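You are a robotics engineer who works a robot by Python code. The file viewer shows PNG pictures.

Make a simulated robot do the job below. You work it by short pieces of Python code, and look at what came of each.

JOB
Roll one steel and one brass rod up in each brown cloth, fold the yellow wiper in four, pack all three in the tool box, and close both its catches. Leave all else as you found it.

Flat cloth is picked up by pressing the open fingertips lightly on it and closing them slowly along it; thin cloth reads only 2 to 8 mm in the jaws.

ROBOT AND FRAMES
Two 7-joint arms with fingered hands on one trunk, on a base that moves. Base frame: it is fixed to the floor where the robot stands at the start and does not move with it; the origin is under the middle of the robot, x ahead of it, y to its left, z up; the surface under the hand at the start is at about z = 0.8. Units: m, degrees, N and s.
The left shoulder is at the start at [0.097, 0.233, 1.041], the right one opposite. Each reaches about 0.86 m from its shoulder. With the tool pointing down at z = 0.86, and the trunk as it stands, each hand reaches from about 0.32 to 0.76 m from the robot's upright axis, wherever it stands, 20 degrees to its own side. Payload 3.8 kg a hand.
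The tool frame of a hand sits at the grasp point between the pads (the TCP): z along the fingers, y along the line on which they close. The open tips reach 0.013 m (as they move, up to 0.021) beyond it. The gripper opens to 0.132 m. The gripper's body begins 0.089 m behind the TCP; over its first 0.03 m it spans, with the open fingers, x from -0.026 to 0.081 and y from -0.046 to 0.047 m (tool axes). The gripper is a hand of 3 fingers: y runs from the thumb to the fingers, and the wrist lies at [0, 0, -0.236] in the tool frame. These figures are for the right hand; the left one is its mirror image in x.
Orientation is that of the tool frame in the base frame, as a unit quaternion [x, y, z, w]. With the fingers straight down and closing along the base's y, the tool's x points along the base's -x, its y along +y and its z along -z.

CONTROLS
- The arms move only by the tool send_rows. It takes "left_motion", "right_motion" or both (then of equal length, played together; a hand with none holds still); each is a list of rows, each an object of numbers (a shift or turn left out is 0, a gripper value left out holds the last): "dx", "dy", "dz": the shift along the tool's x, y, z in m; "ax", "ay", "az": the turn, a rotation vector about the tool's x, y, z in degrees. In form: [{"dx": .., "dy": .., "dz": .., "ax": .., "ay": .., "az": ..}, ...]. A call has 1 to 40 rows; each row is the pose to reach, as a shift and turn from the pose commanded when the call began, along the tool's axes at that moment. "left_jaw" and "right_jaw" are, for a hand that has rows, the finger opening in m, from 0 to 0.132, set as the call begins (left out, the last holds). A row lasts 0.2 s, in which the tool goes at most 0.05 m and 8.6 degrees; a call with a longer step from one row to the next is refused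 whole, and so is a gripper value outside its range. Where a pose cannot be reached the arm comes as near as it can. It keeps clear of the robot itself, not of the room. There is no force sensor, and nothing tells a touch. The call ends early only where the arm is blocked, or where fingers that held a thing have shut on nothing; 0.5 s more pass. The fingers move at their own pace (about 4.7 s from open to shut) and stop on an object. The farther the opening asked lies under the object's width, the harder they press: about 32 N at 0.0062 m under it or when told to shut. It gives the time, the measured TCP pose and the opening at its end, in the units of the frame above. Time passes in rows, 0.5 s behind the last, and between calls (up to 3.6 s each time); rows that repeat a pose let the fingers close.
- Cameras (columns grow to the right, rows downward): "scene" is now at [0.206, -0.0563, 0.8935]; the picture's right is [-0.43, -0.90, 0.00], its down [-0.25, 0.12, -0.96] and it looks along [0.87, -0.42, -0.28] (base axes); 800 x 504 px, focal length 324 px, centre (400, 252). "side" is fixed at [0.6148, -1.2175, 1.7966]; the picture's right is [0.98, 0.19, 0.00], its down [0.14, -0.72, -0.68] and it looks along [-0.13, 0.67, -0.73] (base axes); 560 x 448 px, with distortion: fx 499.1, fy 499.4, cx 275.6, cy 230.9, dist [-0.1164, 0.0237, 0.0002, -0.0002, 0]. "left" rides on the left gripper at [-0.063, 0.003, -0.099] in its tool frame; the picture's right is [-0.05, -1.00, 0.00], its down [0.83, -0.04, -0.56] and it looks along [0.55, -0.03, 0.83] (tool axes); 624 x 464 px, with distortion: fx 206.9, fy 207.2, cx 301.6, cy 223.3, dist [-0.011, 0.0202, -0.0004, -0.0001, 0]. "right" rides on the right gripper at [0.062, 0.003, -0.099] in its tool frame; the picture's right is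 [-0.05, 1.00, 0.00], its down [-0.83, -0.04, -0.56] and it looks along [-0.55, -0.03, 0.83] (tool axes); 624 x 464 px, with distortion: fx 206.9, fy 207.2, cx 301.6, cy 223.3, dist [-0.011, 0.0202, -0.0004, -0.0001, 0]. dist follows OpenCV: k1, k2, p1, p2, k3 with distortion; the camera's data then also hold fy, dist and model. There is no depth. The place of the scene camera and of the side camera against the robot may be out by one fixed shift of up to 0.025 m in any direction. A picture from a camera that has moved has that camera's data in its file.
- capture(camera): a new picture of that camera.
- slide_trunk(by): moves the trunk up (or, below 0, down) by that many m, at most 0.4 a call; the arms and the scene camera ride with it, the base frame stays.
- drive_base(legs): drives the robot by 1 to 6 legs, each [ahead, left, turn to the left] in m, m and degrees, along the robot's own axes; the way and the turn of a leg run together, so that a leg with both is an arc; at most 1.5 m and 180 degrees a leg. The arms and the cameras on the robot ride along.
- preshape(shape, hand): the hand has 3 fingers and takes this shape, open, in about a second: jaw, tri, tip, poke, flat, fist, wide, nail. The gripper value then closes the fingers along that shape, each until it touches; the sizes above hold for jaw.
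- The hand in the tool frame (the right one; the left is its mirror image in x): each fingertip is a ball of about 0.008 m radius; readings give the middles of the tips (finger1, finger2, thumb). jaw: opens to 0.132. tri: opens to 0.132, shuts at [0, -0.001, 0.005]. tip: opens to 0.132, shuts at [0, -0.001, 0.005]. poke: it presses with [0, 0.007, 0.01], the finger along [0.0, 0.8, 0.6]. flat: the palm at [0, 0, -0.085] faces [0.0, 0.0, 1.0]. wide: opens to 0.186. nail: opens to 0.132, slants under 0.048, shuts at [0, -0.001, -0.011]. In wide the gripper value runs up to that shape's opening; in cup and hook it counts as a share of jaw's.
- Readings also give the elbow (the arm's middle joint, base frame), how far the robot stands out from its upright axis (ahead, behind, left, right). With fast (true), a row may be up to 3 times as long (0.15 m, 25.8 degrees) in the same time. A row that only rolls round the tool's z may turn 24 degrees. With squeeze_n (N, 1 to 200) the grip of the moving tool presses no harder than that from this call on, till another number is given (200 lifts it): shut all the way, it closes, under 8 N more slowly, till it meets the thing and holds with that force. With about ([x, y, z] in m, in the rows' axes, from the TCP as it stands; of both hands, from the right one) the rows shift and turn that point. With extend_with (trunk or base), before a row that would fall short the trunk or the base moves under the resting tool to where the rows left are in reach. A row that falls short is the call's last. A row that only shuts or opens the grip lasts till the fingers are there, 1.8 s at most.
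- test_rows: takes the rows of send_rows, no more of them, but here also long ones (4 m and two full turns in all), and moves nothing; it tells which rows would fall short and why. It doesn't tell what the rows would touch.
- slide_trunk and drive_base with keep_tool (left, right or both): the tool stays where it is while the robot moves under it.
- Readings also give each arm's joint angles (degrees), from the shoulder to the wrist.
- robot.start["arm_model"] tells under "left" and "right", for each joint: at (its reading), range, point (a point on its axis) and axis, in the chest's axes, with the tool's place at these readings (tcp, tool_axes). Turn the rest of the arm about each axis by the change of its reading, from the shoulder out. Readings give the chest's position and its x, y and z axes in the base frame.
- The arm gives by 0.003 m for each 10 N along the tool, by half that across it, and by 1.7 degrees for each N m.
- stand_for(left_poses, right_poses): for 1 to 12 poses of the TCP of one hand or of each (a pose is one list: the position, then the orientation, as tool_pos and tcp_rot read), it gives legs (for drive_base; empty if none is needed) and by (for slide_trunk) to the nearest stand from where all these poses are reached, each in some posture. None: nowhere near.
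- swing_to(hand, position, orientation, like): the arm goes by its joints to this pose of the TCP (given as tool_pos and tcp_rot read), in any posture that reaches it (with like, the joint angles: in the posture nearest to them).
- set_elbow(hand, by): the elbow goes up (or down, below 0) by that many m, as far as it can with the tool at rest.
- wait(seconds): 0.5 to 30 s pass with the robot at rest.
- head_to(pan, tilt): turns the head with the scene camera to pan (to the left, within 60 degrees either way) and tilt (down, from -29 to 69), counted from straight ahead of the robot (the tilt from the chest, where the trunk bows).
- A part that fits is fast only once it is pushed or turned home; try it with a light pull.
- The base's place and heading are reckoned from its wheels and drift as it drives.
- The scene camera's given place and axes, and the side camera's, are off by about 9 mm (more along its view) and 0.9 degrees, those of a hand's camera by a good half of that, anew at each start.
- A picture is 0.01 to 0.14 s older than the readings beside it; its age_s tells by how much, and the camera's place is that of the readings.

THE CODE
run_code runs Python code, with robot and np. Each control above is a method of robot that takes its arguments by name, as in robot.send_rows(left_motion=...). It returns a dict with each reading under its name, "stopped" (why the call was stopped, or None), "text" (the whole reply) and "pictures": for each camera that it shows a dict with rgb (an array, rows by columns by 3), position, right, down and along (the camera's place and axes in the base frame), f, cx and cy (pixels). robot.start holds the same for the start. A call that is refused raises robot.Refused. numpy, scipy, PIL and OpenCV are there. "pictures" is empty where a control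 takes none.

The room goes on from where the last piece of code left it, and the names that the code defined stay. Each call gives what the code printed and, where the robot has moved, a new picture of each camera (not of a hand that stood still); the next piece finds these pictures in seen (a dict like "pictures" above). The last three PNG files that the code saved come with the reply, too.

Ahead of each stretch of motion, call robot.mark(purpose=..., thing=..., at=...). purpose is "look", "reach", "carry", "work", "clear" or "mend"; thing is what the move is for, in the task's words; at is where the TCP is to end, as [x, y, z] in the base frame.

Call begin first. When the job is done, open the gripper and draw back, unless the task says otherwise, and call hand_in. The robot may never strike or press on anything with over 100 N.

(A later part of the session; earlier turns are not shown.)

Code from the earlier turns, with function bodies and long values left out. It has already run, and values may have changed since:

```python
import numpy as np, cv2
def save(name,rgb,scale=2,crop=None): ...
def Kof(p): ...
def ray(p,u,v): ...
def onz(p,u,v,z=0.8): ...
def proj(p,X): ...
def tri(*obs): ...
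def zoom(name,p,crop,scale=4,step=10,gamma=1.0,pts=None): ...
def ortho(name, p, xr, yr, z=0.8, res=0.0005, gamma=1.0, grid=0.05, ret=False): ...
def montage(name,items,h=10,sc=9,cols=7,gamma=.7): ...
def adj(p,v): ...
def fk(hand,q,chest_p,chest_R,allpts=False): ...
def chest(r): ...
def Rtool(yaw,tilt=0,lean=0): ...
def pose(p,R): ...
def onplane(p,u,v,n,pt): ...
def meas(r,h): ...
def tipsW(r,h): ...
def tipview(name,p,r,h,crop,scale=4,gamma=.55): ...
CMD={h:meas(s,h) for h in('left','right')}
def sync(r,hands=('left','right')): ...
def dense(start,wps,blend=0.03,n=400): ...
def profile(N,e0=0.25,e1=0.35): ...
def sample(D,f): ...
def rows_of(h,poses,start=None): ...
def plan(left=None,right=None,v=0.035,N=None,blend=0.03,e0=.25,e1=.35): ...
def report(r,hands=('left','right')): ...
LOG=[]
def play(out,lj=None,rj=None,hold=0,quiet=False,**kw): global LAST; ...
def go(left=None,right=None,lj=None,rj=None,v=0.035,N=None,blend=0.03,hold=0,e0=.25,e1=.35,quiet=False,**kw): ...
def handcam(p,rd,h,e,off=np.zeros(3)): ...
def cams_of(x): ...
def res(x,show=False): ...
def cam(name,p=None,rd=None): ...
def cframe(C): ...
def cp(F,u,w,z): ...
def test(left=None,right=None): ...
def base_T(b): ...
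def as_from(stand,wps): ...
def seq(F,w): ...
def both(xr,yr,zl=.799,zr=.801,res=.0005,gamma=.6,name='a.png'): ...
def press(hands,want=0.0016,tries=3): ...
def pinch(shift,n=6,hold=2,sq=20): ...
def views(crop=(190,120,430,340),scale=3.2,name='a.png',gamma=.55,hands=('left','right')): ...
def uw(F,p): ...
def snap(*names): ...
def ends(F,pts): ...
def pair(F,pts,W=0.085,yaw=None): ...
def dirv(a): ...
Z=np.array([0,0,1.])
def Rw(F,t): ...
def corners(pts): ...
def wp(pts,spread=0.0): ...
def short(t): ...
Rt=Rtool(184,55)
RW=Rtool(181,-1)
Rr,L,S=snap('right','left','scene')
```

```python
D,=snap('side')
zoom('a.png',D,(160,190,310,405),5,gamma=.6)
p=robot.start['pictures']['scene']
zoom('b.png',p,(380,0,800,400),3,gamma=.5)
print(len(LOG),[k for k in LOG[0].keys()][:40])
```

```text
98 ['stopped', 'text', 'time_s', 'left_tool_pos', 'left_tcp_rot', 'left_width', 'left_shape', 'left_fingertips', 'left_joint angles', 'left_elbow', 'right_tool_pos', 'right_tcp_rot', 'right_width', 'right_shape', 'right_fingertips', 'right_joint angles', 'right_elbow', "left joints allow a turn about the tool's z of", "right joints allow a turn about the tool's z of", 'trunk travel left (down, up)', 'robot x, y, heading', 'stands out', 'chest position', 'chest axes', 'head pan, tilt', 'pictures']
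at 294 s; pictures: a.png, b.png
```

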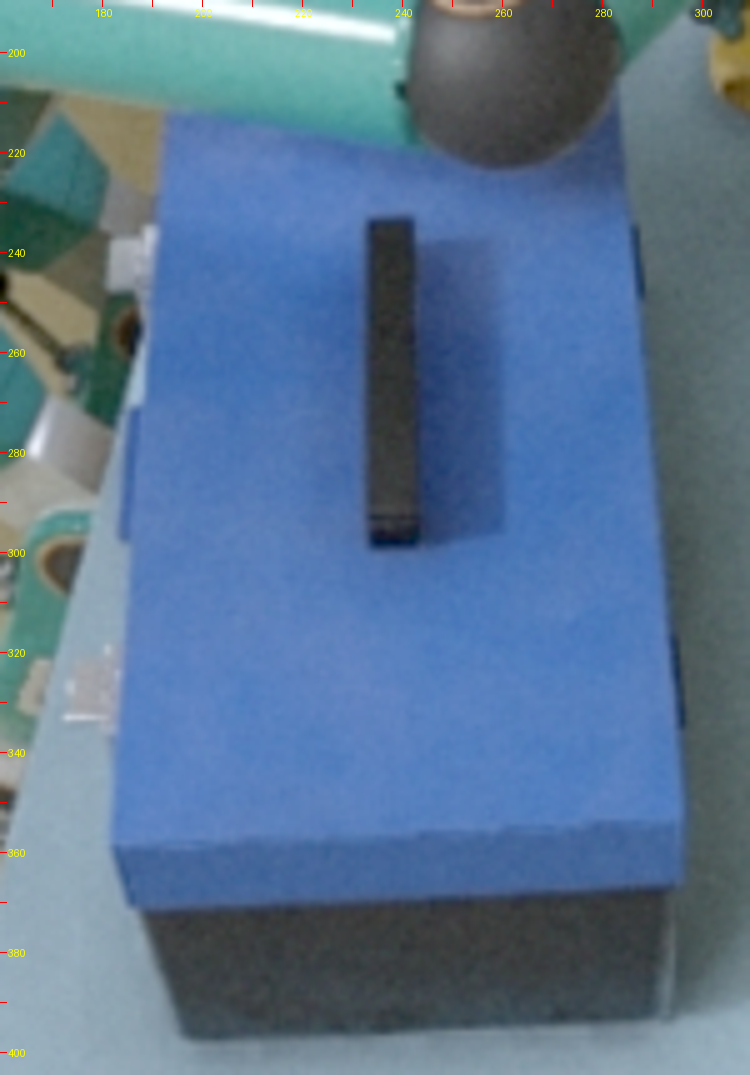

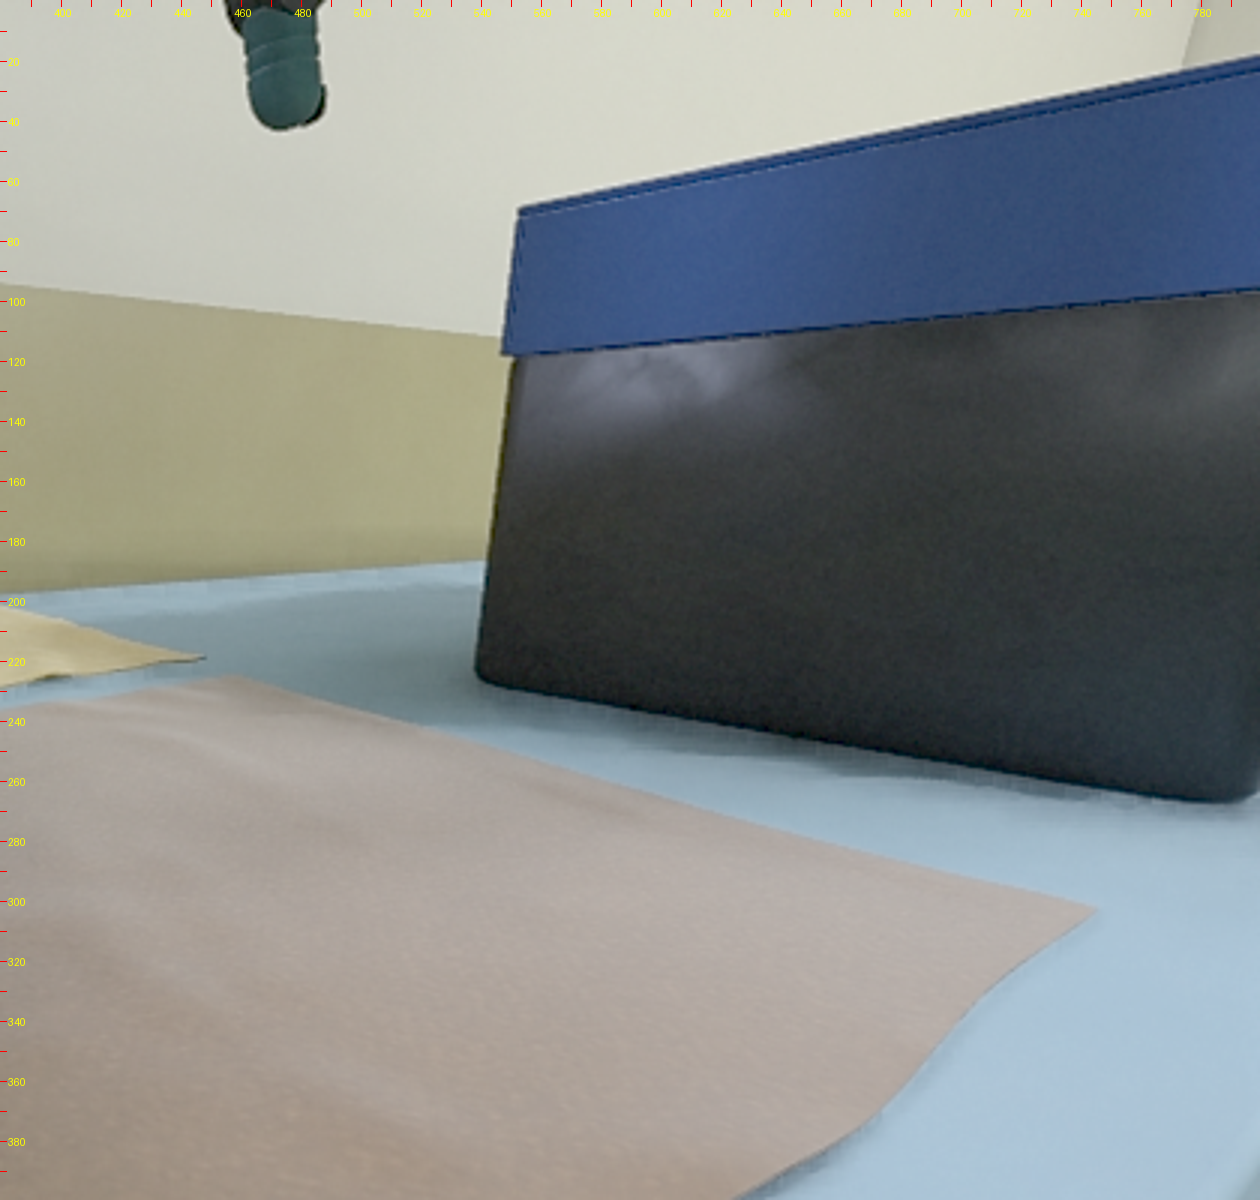

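```python
FB=((.414,-.591),14.0)
def arc(phi,r=.222,h=0.0,w=0.0,zh=.922):
    a=np.radians(phi);return cp(FB,.106-r*np.cos(a)+h*np.sin(a),w,zh+r*np.sin(a)+h*np.cos(a))
F2=((.268,-.18),9.3)
for st in((-.09,-.36,5),(-.09,-.40,10),(-.12,-.40,5),(-.07,-.40,0),(-.09,-.45,14)):
    print('==',st)
    lid=[(np.array([.5,-.25,1.06]),Rtool(190,20)),(arc(0,.26,.1),Rtool(194,60)),(arc(0),Rtool(194,85))]+[(arc(p),Rtool(194,85-p*.45)) for p in(25,50,75,100)]
    print('lid',short(test(right=as_from(st,lid))))
    wi=[(np.array([.49,-.2,.90]),Rtool(184,10)),(np.array([.49,-.2,.82]),Rtool(184,0)),(cp(FB,0,.17,1.08),Rtool(104,0)),(cp(FB,0,.17,.93),Rtool(104,-15)),(cp(FB,0,.03,.85),Rtool(104,-50))]
    print('wiper',short(test(right=as_from(st,wi))))
    A=ends(F2,[(0,.1,.9,0),(0,.1,.815,0),(0,.1,1.0,0)]);B=ends(FB,[(0,.1,1.0,0),(.02,.1,.825,0)])
    print('roll',short(test(left=as_from(st,A['left']+B['left']),right=as_from(st,A['right']+B['right']))))
```

```text
== (-0.09, -0.36, 5)
lid right hand would fall short: row 2, 3, 4, 5 (row 2: joint 4 at its end (1 is at the shoulder); short by 0.172 m and 15.0 degrees; another posture of the arm reaches the last pose; with extend_with the robot looks for a place from which the rows are in reach)
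wiper every row is in reach
roll every row is in reach
== (-0.09, -0.4, 10)
lid right hand would fall short: row 2, 3, 4, 5 (row 2: joint 4, 6 at its end (1 is at the shoulder); short by 0.175 m and 15.0 degrees; another posture of the arm reaches the last pose; with extend_with the robot looks for a place from which the rows are in reach)
wiper every row is in reach
roll every row is in reach
== (-0.12, -0.4, 5)
lid right hand would fall short: row 2, 3, 4, 5 (row 2: joint 4 at its end (1 is at the shoulder); short by 0.146 m and 13.0 degrees; another posture of the arm reaches the last pose; with extend_with the robot looks for a place from which the rows are in reach)
wiper right hand would fall short: row 1, 2, 3 (row 1: the arm is stretched; short by 0.005 m and 0.0 degrees; another posture of the arm reaches the last pose; with extend_with the robot looks for a place from which the rows are in reach)
roll every row is in reach
== (-0.07, -0.4, 0)
lid right hand would fall short: row 2, 3, 4, 5 (row 2: joint 4 at its end (1 is at the shoulder); short by 0.16 m and 14.0 degrees; another posture of the arm reaches the last pose; with extend_with the robot looks for a place from which the rows are in reach)
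wiper right hand would fall short: row 2 (row 2: the arm is stretched; short by 0.034 m and 4.0 degrees; another posture of the arm reaches the last pose; with extend_with the robot looks for a place from which the rows are in reach)
roll every row is in reach
== (-0.09, -0.45, 14)
lid right hand would fall short: row 2, 3, 4, 5 (row 2: joint 4 at its end (1 is at the shoulder); short by 0.171 m and 15.0 degrees; another posture of the arm reaches the last pose; with extend_with the robot looks for a place from which the rows are in reach)
wiper right hand would fall short: row 2 (row 2: the arm is stretched; short by 0.005 m and 1.0 degrees; another posture of the arm reaches the last pose; with extend_with the robot looks for a place from which the rows are in reach)
roll every row is in reach
at 294 s; pictures: scene, side
```

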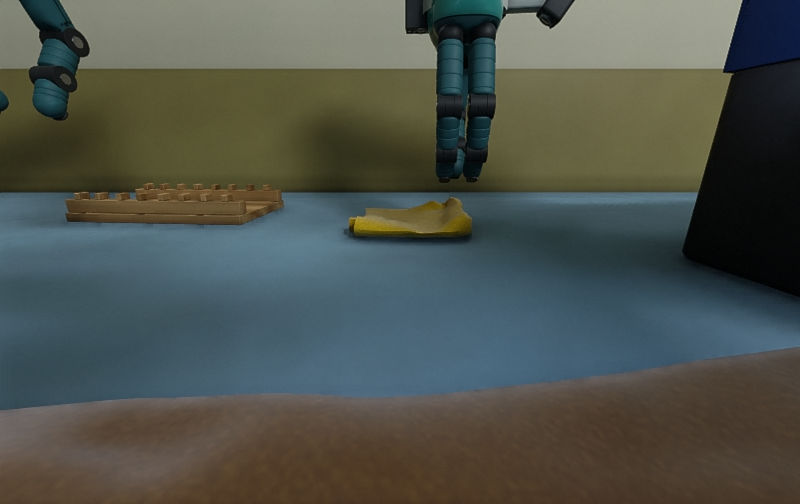

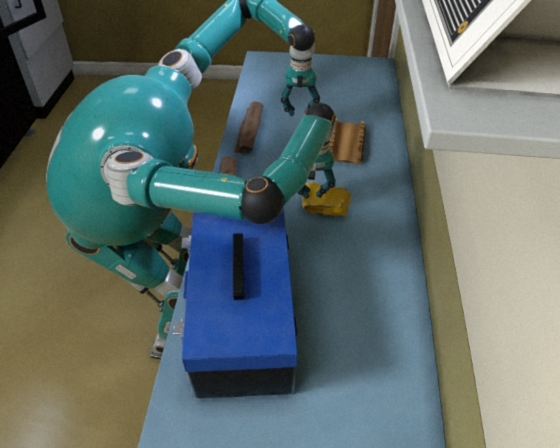

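```python
for st in((-.17,-.45,5),(-.17,-.45,12),(-.2,-.45,5),(-.15,-.5,10),(-.2,-.55,10)):
    print('==',st)
    for yw in (194,175):
        lid=[(np.array([.25,-.3,1.0]),Rtool(184,20)),(arc(0,.26,.06),Rtool(yw,45)),(arc(0,.19,.025),Rtool(yw,50))]+[(arc(p,.19,.025),Rtool(yw,50)) for p in(25,50,75,100)]
        park=[(np.array([.2,-.85,1.0]),Rtool(184,0))]*len(lid)
        print('lidL',yw,short(test(left=as_from(st,lid),right=as_from(st,park))))
    wi=[(np.array([.47,-.2,.90]),Rtool(184,35)),(np.array([.50,-.2,.835]),Rtool(184,40)),(cp(FB,0,.17,1.08),Rtool(104,0)),(cp(FB,0,.17,.93),Rtool(104,-15)),(cp(FB,0,.03,.85),Rtool(104,-50))]
    print('wiper',short(test(right=as_from(st,wi))))
    A=ends(F2,[(0,.1,.9,0),(0,.1,.815,0),(0,.1,1.0,0)]);B=ends(FB,[(0,.1,1.0,0),(.03,.1,.825,0)])
    print('roll',short(test(left=as_from(st,A['left']+B['left']),right=as_from(st,A['right']+B['right']))))
```

```text
== (-0.17, -0.45, 5)
lidL 194 left hand would fall short: row 7 (row 7: the arm is stretched; short by 0.072 m and 0.0 degrees; no clear posture reaches the last pose from here; it does with the base 0.071 m ahead and -0.071 to the left; it does with the tool turned by [-8.0, -24.0, -16.0] degrees about the base axes; with extend_with the robot looks for a place from which the rows are in reach)
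lidL 175 every row is in reach
wiper every row is in reach
roll every row is in reach
== (-0.17, -0.45, 12)
lidL 194 left hand would fall short: row 6, 7 (row 6: the arm is stretched; short by 0.034 m and 0.0 degrees; no clear posture reaches the last pose from here; it does with the base 0.0 m ahead and -0.2 to the left; with extend_with the robot looks for a place from which the rows are in reach)
lidL 175 left hand would fall short: row 7 (row 7: the arm is stretched; short by 0.048 m and 0.0 degrees; no clear posture reaches the last pose from here; it does with the base 0.071 m ahead and -0.071 to the left; it does with the tool turned by [-18.0, -18.0, -16.0] degrees about the base axes; with extend_with the robot looks for a place from which the rows are in reach)
wiper every row is in reach
roll every row is in reach
== (-0.2, -0.45, 5)
lidL 194 left hand would fall short: row 6, 7 (row 6: the arm is stretched; short by 0.027 m and 0.0 degrees; no clear posture reaches the last pose from here; it does with the base 0.141 m ahead and -0.141 to the left and the trunk moved by -0.15; with extend_with the robot looks for a place from which the rows are in reach)
lidL 175 left hand would fall short: row 7 (row 7: the arm is stretched; short by 0.042 m and 0.0 degrees; no clear posture reaches the last pose from here; it does with the base 0.1 m ahead and 0.0 to the left; it does with the tool turned by [-15.0, -20.0, -16.0] degrees about the base axes; with extend_with the robot looks for a place from which the rows are in reach)
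wiper right hand would fall short: row 1, 2, 3 (row 1: the arm is stretched; short by 0.009 m and 1.0 degrees; another posture of the arm reaches the last pose; with extend_with the robot looks for a place from which the rows are in reach)
roll every row is in reach
== (-0.15, -0.5, 10)
lidL 194 left hand would fall short: row 7 (row 7: the arm is stretched; short by 0.023 m and 0.0 degrees; no clear posture reaches the last pose from here; it does with the base 0.1 m ahead and 0.0 to the left; it does with the tool turned by [-19.0, -3.0, -23.0] degrees about the base axes; with extend_with the robot looks for a place from which the rows are in reach)
lidL 175 every row is in reach
wiper every row is in reach
roll every row is in reach
== (-0.2, -0.55, 10)
lidL 194 left hand would fall short: row 7 (row 7: the arm is stretched; short by 0.046 m and 0.0 degrees; no clear posture reaches the last pose from here; it does with the base 0.071 m ahead and -0.071 to the left; it does with the tool turned by [-10.0, -23.0, -16.0] degrees about the base axes; with extend_with the robot looks for a place from which the rows are in reach)
lidL 175 every row is in reach
wiper right hand would fall short: row 1, 2, 3 (row 1: the arm is stretched; short by 0.085 m and 9.0 degrees; another posture of the arm reaches the last pose; with extend_with the robot looks for a place from which the rows are in reach)
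roll right hand would fall short: row 3 (row 3: the arm is stretched; short by 0.012 m and 0.0 degrees; another posture of the arm reaches the last pose; with extend_with the robot looks for a place from which the rows are in reach)
at 294 s; pictures: scene, side
```

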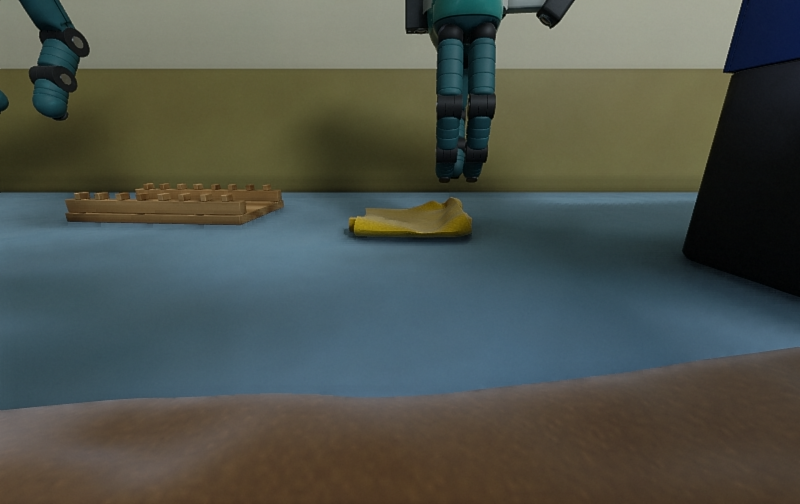

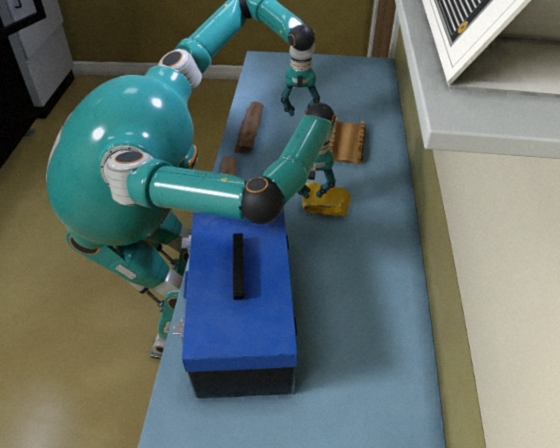

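```python
w=[((.50,-.22,.96),Rtool(184,0)),((.46,-.30,1.06),Rtool(184,0)),((.402,-.49,1.065),Rtool(184,0))]
print(short(test(right=w)))
robot.mark(purpose='clear',thing='yellow wiper',at=list(w[-1][0]))
go(right=w,v=.045,blend=.05)
robot.mark(purpose='reach',thing='tool box lid',at=[.265,-.19,.91])
r=robot.drive_base(legs=[[-0.185,-0.288,2.0]]);LAST=r;sync(r);print(r['robot x, y, heading'],r['stopped'])
r=robot.head_to(pan=-35,tilt=5);LAST=r;sync(r)
print(CMD['left'][0],CMD['right'][0])
S,Rr,L=snap('scene','right','left');print(S['position'])
zoom('a.png',S,(150,60,700,380),2.8,gamma=.5)
```

```text
every row is in reach
right at [ 0.402  -0.4894  1.0651] err mm [0.  0.6 0.1] rot err [ 0.   0.  -0.2] w 0.0154 q [149.4, 102.1, -76.7, 115.8, 125.8, -115.1, -125.0]
t 296.5 stopped None chest [0.063, -0.1946, 1.0313]
[-0.1446, -0.51, 6.6] None
[ 0.2721 -0.1988  0.9102] [ 0.2517 -0.7898  1.0654]
[ 0.0424 -0.5613  0.9083]
at 301 s; pictures: scene, right, left, side, a.png
```

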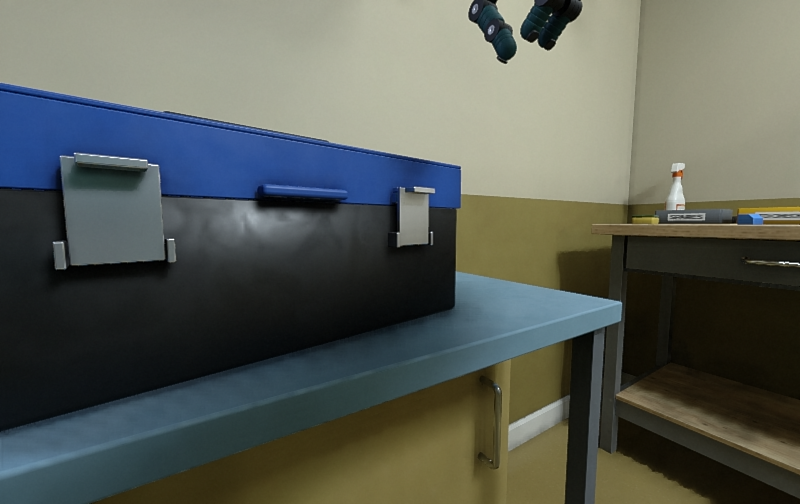

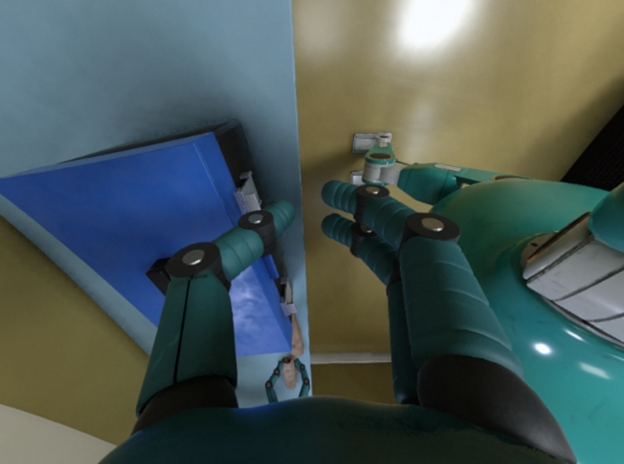

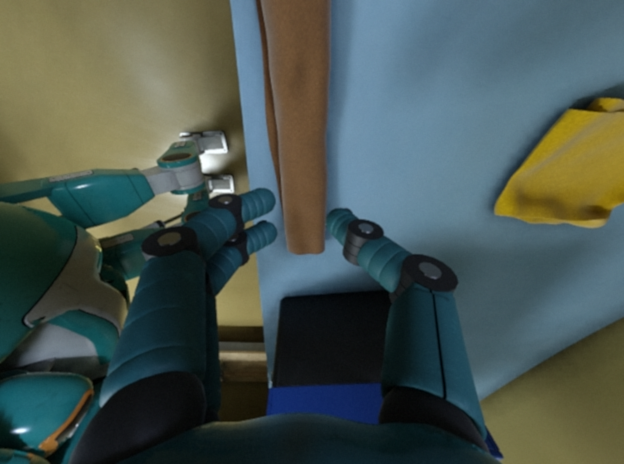

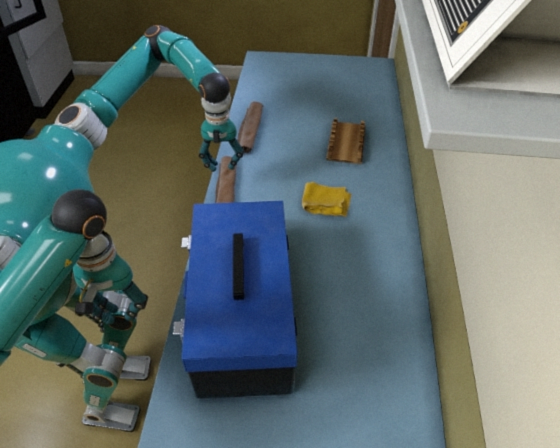

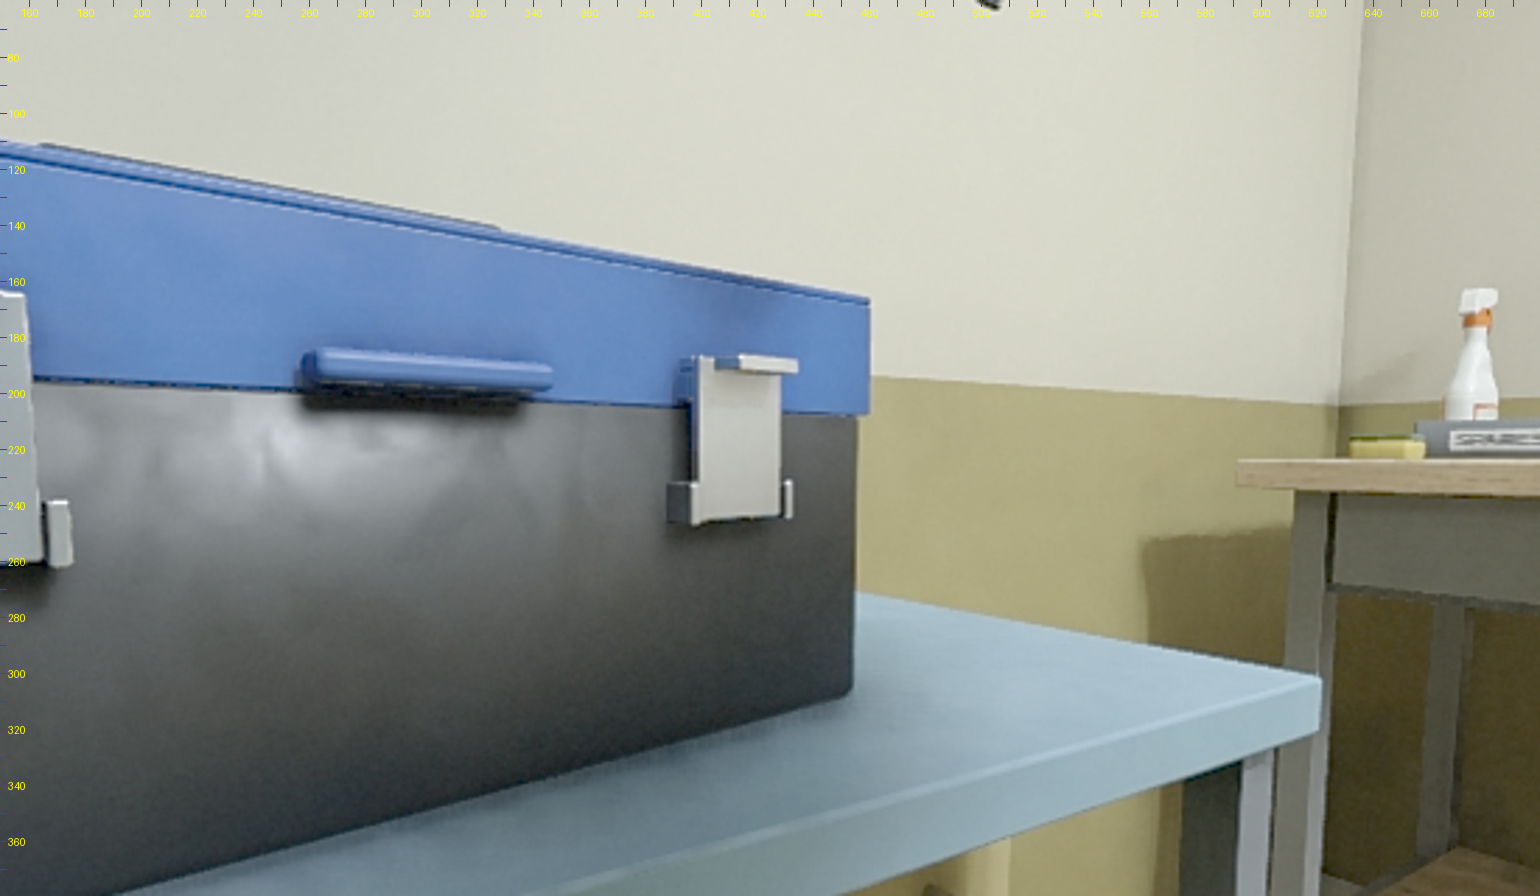

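```python
S,Rr,L,D=snap('scene','right','left','side')
zoom('a.png',S,(35,135,195,285),7,gamma=.55)
zoom('b.png',S,(370,165,470,265),10,gamma=.55)
zoom('c.png',Rr,(200,120,320,360),5,gamma=.55)
```

```text
at 301 s; pictures: a.png, b.png, c.png
```

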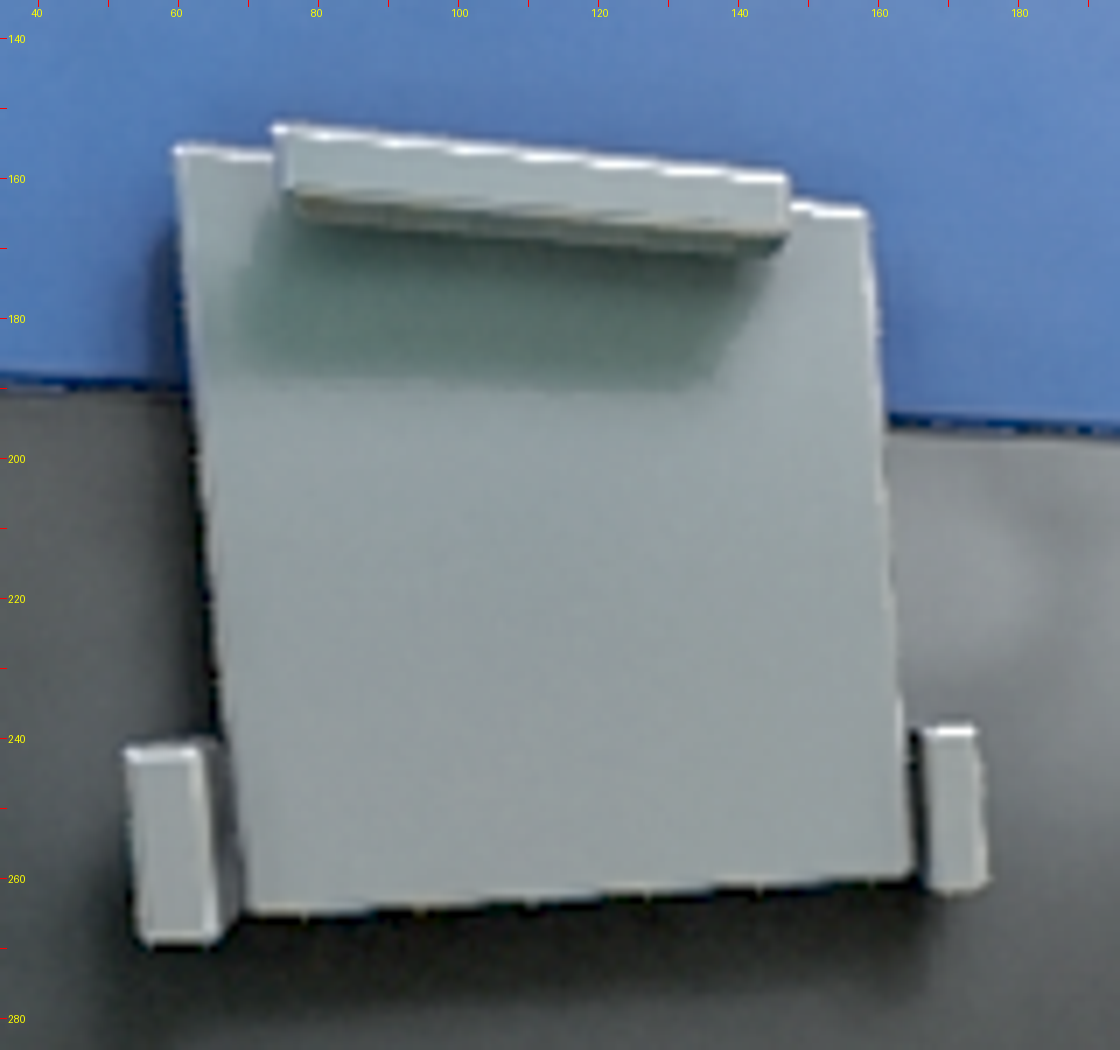

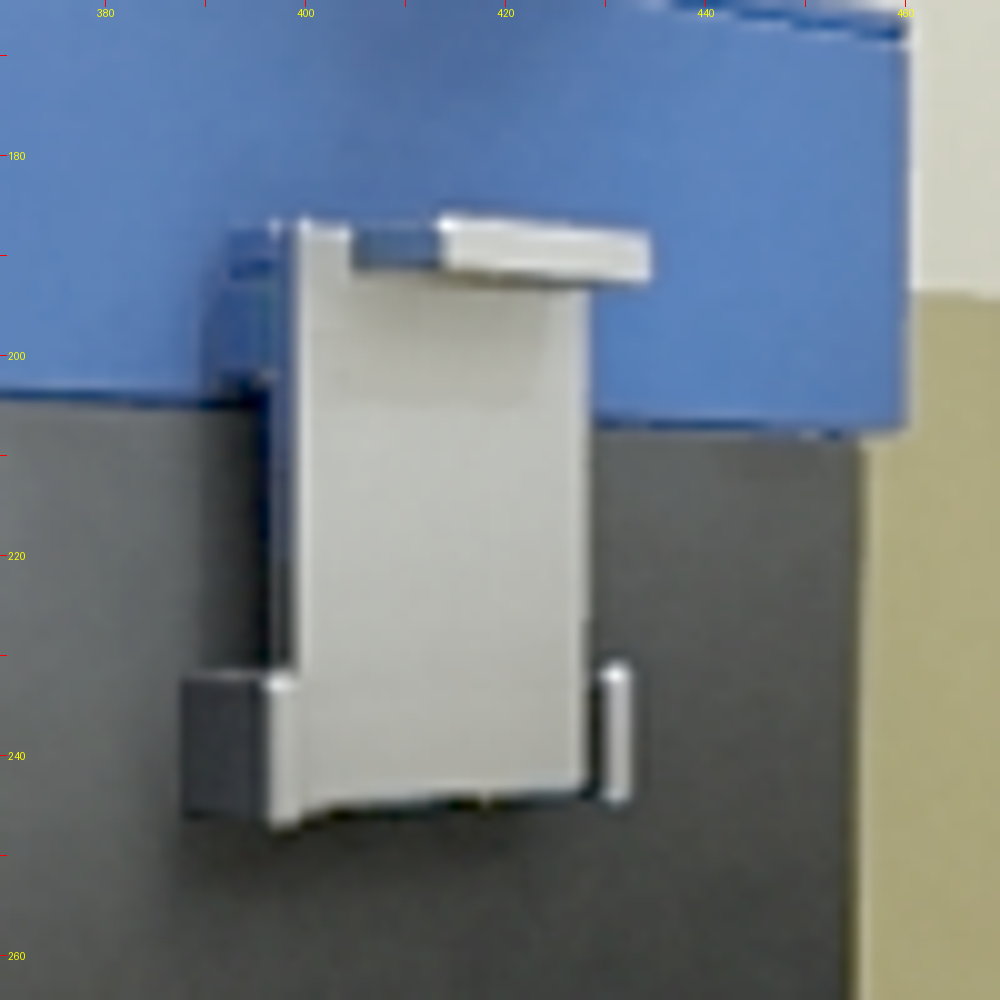

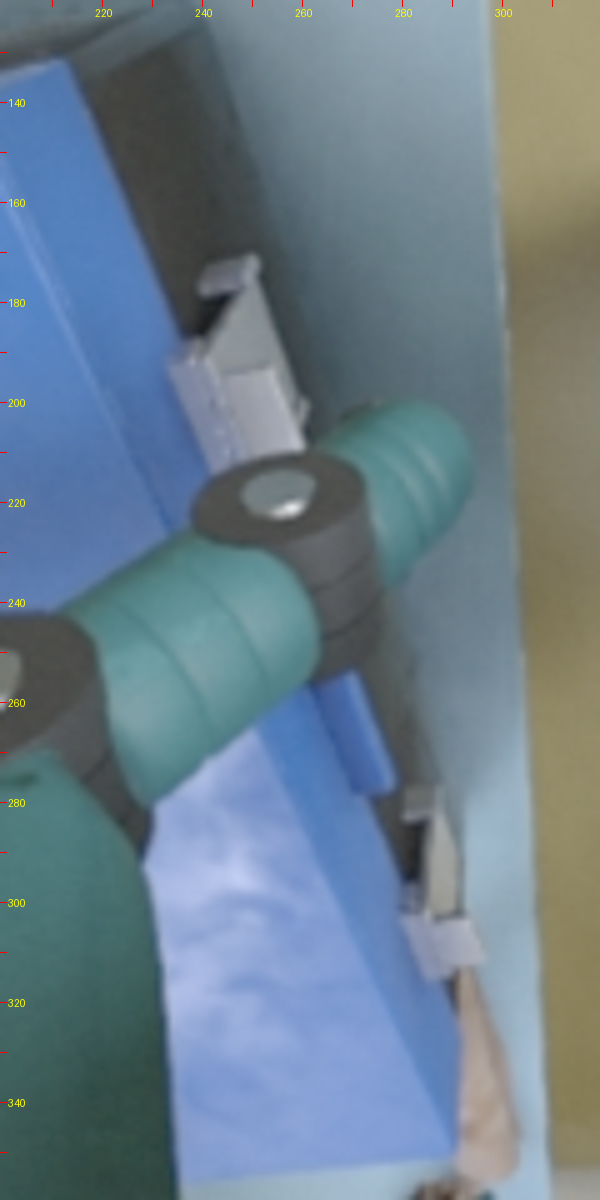

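```python
pts={'Rtab_outR':((434.3,187.3),(253.5,193.0)),'lidFRlow':((460.5,207.7),(212.5,131.5)),'Ltab_outR':((147,159.3),(293,302.5)),'Ltab_outL':((73.5,152.3),(296,311.5)),'lipL':((262,183.5),(278.5,277)),'lipR':((346,190),(270,253.5)),'Rplate_topR':((428,188),(241,188.5)),'Lplate_topL':((59.5,155),(287,315)),'RbrR':((431.5,231),(250,171.5)),'LbrR':((173.5,238.3),(287,276.5))}
for k,(a,b) in pts.items():
    q=tri((S,*a),(Rr,*b));P=q[0] if isinstance(q,tuple) else q
    print(k,q,'box',np.round(uw(FB,P),4))
zoom('a.png',Rr,(0,100,320,380),4,gamma=.6,pts=[(0.468,-0.370,.968),(0.260,-0.420,.968),(0.362,-0.813,.968),(0.566,-0.762,.968)])
zoom('b.png',D,(160,180,310,405),4,gamma=.6,pts=[(0.468,-0.370,.968),(0.260,-0.420,.968),(0.362,-0.813,.968),(0.566,-0.762,.968)])
```

```text
Rtab_outR (array([ 0.3113, -0.7418,  0.9409]), [0.0008, 0.0008]) box [-0.1361 -0.1215]
lidFRlow (array([ 0.3531, -0.8067,  0.9243]), [0.0001, 0.0001]) box [-0.1113 -0.1946]
Ltab_outR (array([ 0.2592, -0.5255,  0.9393]), [0.0012, 0.0012]) box [-0.1343  0.101 ]
Ltab_outL (array([ 0.2531, -0.4986,  0.9394]), [0.001, 0.001]) box [-0.1338  0.1286]
lipL (array([ 0.285 , -0.5837,  0.9324]), [0.0015, 0.0015]) box [-0.1234  0.0383]
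lipR (array([ 0.2955, -0.6437,  0.9348]), [0.0028, 0.0028]) box [-0.1277 -0.0225]
Rplate_topR (array([ 0.3265, -0.7457,  0.9411]), [0.0023, 0.0023]) box [-0.1224 -0.129 ]
Lplate_topL (array([ 0.27  , -0.4881,  0.9402]), [0.0009, 0.0009]) box [-0.1148  0.1346]
RbrR (array([ 0.3248, -0.7503,  0.8969]), [0.0028, 0.0028]) box [-0.1251 -0.133 ]
LbrR (array([ 0.2729, -0.536 ,  0.8938]), [0.0054, 0.0054]) box [-0.1236  0.0875]
at 301 s; pictures: a.png, b.png
```

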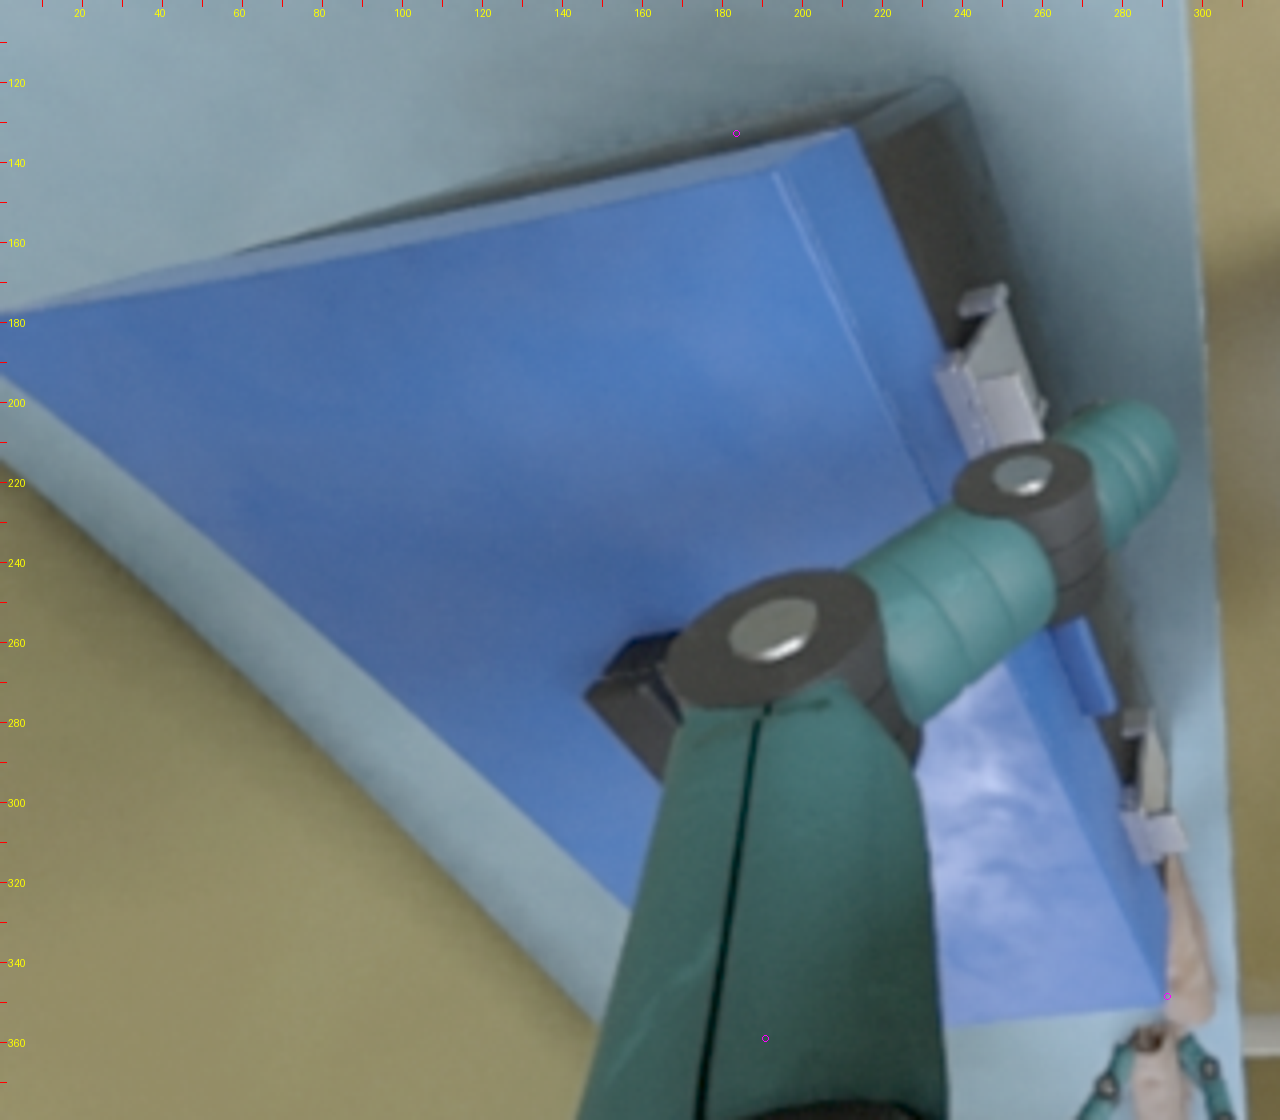

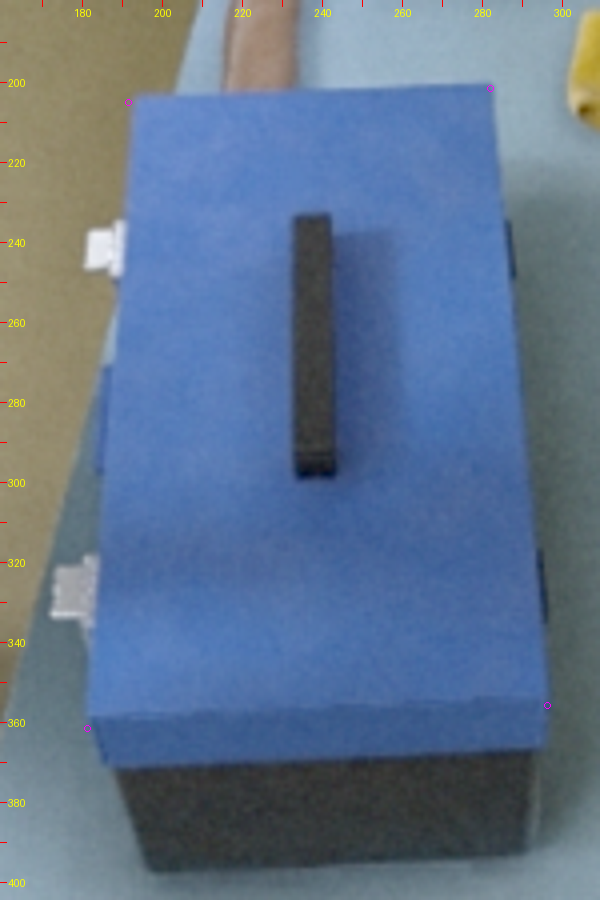

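```python
def upl(u): # plane u=const in the box frame
    return cp(FB,u,0,0),dirv(FB[1])
def onu(c,px,py,u):
    o,d=np.array(c['position']),None
    rr=ray(c,px,py);d=rr[1] if isinstance(rr,tuple) else rr
    p0,n=upl(u);t=((p0-o)@n)/(d@n);P=o+t*d
    return np.round(np.r_[uw(FB,P),P[2]],4)
for k,p,u in(('Lplate TL',(59.5,155),-.120),('Lplate TR',(158.5,164),-.120),('Lplate BL',(69,265.5),-.120),('Lplate BR',(164.5,259.5),-.120),('Lbr top',(58,241),-.123),('Lbr bot',(59,270),-.123),('Rplate TL',(399.5,187),-.121),('Rplate BL',(400,245.5),-.121),('Rplate BR',(428,243.5),-.121),('Rtab L',(413.5,186),-.136),('Rtab Lb',(413.5,191.5),-.136),('Rtab in',(404.5,187),-.121),('lid low',(30,189.5),-.110),('lid low',(180,196),-.110),('lid top',(180,116),-.110),('lip lo',(264,196),-.124),('lip lo',(346,199),-.124)):
    print(k,onu(S,*p,u))
TH=np.array([0,-.0392,.004])
def bytip(P,R,off=TH): return (np.array(P)-R@off,R)
def catcharc(w,th,r=(-.009,.0565),pv=(-.118,.889)):
    a=np.radians(th);return cp(FB,pv[0]+r[0]*np.cos(a)-r[1]*np.sin(a),w,pv[1]+r[0]*np.sin(a)+r[1]*np.cos(a))
for h,w in(('left',.115),('left',-.108),('right',-.108)):
  for tl,ln in((15,0),(10,0),(10,20),(10,-20)):
    R=Rtool(194,tl,ln)
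    ws=[bytip(catcharc(w,0)+.06*Z,R)]+[bytip(catcharc(w,t),R) for t in(0,30,60)]
    print(h,w,tl,ln,short(test(**{h:ws}))[:200])
```

```text
Lplate TL [-0.12    0.1348  0.9402]
Lplate TR [-0.12    0.0955  0.9404]
Lplate BL [-0.12    0.1351  0.8854]
Lplate BR [-0.12    0.0957  0.8854]
Lbr top [-0.123   0.1379  0.8981]
Lbr bot [-0.123   0.1385  0.8838]
Rplate TL [-0.121  -0.0884  0.9404]
Rplate BL [-0.121  -0.0892  0.8848]
Rplate BR [-0.121  -0.1285  0.885 ]
Rtab L [-0.136  -0.0923  0.9405]
Rtab Lb [-0.136  -0.0923  0.9355]
Rtab in [-0.121  -0.0948  0.9409]
lid low [-0.11    0.1468  0.9233]
lid low [-0.11    0.0847  0.9234]
lid top [-0.11    0.0822  0.9721]
lip lo [-0.124   0.0385  0.9251]
lip lo [-0.124  -0.0271  0.9262]
left 0.115 15 0 every row is in reach
left 0.115 10 0 every row is in reach
left 0.115 10 20 every row is in reach
left 0.115 10 -20 every row is in reach
left -0.108 15 0 left hand would fall short: row 1, 2, 3, 4 (row 1: the arm would meet the other arm; short by 0.023 m and 1.0 degrees; the last pose is in reach with the trunk moved by -0.05 m; with extend_with the r
left -0.108 10 0 left hand would fall short: row 1, 2, 3, 4 (row 1: the arm would meet the other arm; short by 0.025 m and 1.0 degrees; the last pose is in reach with the trunk moved by 0.1 m; with extend_with the rob
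left -0.108 10 20 every row is in reach
left -0.108 10 -20 left hand would fall short: row 1, 2, 3, 4 (row 1: the arm would meet the other arm; short by 0.092 m and 4.0 degrees; no clear posture reaches the last pose from here; it does with the base 0.071 m a
right -0.108 15 0 right hand would fall short: row 4 (row 4: joint 4 at its end (1 is at the shoulder); short by 0.026 m and 0.0 degrees; another posture of the arm reaches the last pose; with extend_with the robot loo
right -0.108 10 0 right hand would fall short: row 4 (row 4: joint 4 at its end (1 is at the shoulder); short by 0.009 m and 0.0 degrees; another posture of the arm reaches the last pose; with extend_with the robot loo
right -0.108 10 20 right hand would fall short: row 4 (row 4: joint 4 at its end (1 is at the shoulder); short by 0.028 m and 0.0 degrees; another posture of the arm reaches the last pose; with extend_with the robot loo
right -0.108 10 -20 every row is in reach
at 301 s; pictures: scene, side
```

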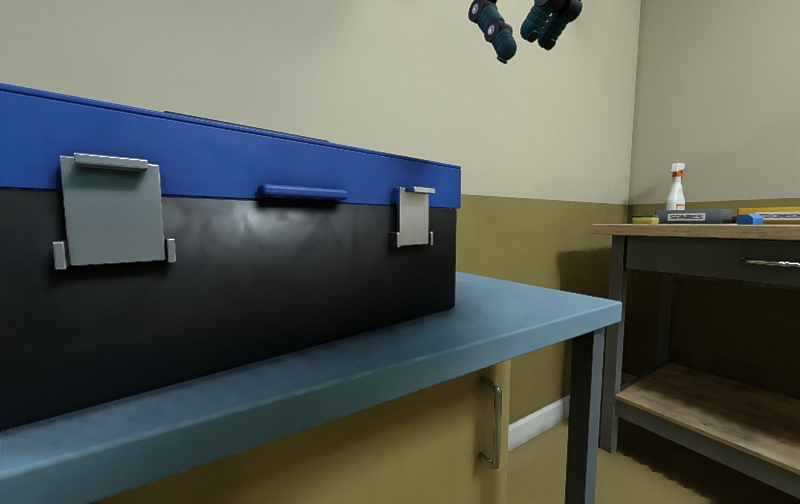

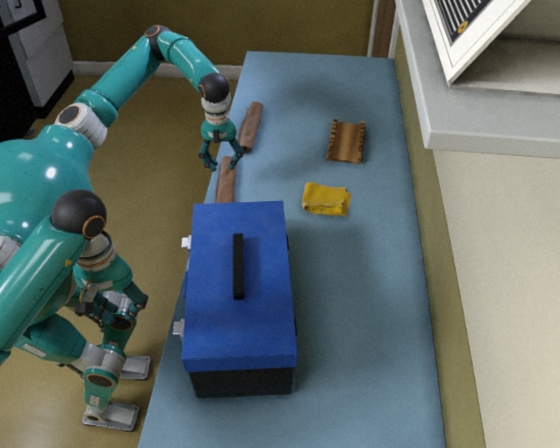

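```python
PV=(-.118,.891);WL_,WR_=.1153,-.1085
def catcharc(w,th,r=(-.010,.0555)):
    a=np.radians(th);return cp(FB,PV[0]+r[0]*np.cos(a)-r[1]*np.sin(a),w,PV[1]+r[0]*np.sin(a)+r[1]*np.cos(a))
RL=Rtool(194,14,0);RR=Rtool(194,10,-20)
hl=bytip(catcharc(WL_,0)+.014*Z,RL);hr=bytip(catcharc(WR_,0)+.016*Z,RR)
wl=[((.245,-.29,.965),Rtool(187,5)),(hl[0]+[-.01,.06,.035],RL),(hl[0]+[-.003,0,.018],RL),hl]
wr=[(hr[0]+[-.012,-.02,.08],RR),(hr[0]+[-.008,-.005,.045],RR),(hr[0]+[-.003,0,.018],RR),hr]
print(short(test(left=wl,right=wr)))
robot.mark(purpose='reach',thing='tool box catches',at=list(hl[0]))
go(left=wl,right=wr,lj=.06,rj=.06,v=.035,blend=.03,squeeze_n=25)
for h in('left','right'):print(h,[np.round(np.r_[uw(FB,t),t[2]],4) for t in tipsW(LAST,h)])
S,Rr,L=snap('scene','right','left')
tipview('a.png',L,LAST,'left',(250,130,450,300),5)
tipview('b.png',Rr,LAST,'right',(160,130,360,300),5)
zoom('c.png',S,(20,80,520,290),3,gamma=.6,pts=list(tipsW(LAST,'left'))+list(tipsW(LAST,'right')))
```

```text
every row is in reach
left at [ 0.2243 -0.5195  0.9545] err mm [ 0.2  0.  -0.4] rot err [ 0.1  0.2 -0.1] w 0.0591 q [151.9, 37.7, -82.6, 114.1, -71.2, 85.2, 114.8]
right at [ 0.2787 -0.7381  0.9593] err mm [ 0.4 -0.  -0.1] rot err [ 0.   0.3 -0.2] w 0.0589 q [134.6, 113.9, -83.6, 127.2, 124.1, -78.5, -145.7]
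t 304.5 stopped None chest [-0.0951, -0.5047, 1.0305]
left [array([-0.2016,  0.127 ,  0.9398]), array([-0.2016,  0.1029,  0.9395]), array([-0.1276,  0.1145,  0.96  ])]
right [array([-0.2023, -0.1193,  0.9437]), array([-0.2038, -0.097 ,  0.9516]), array([-0.1275, -0.109 ,  0.9619])]
at 304 s; pictures: scene, right, left, side, a.png, b.png, c.png
```

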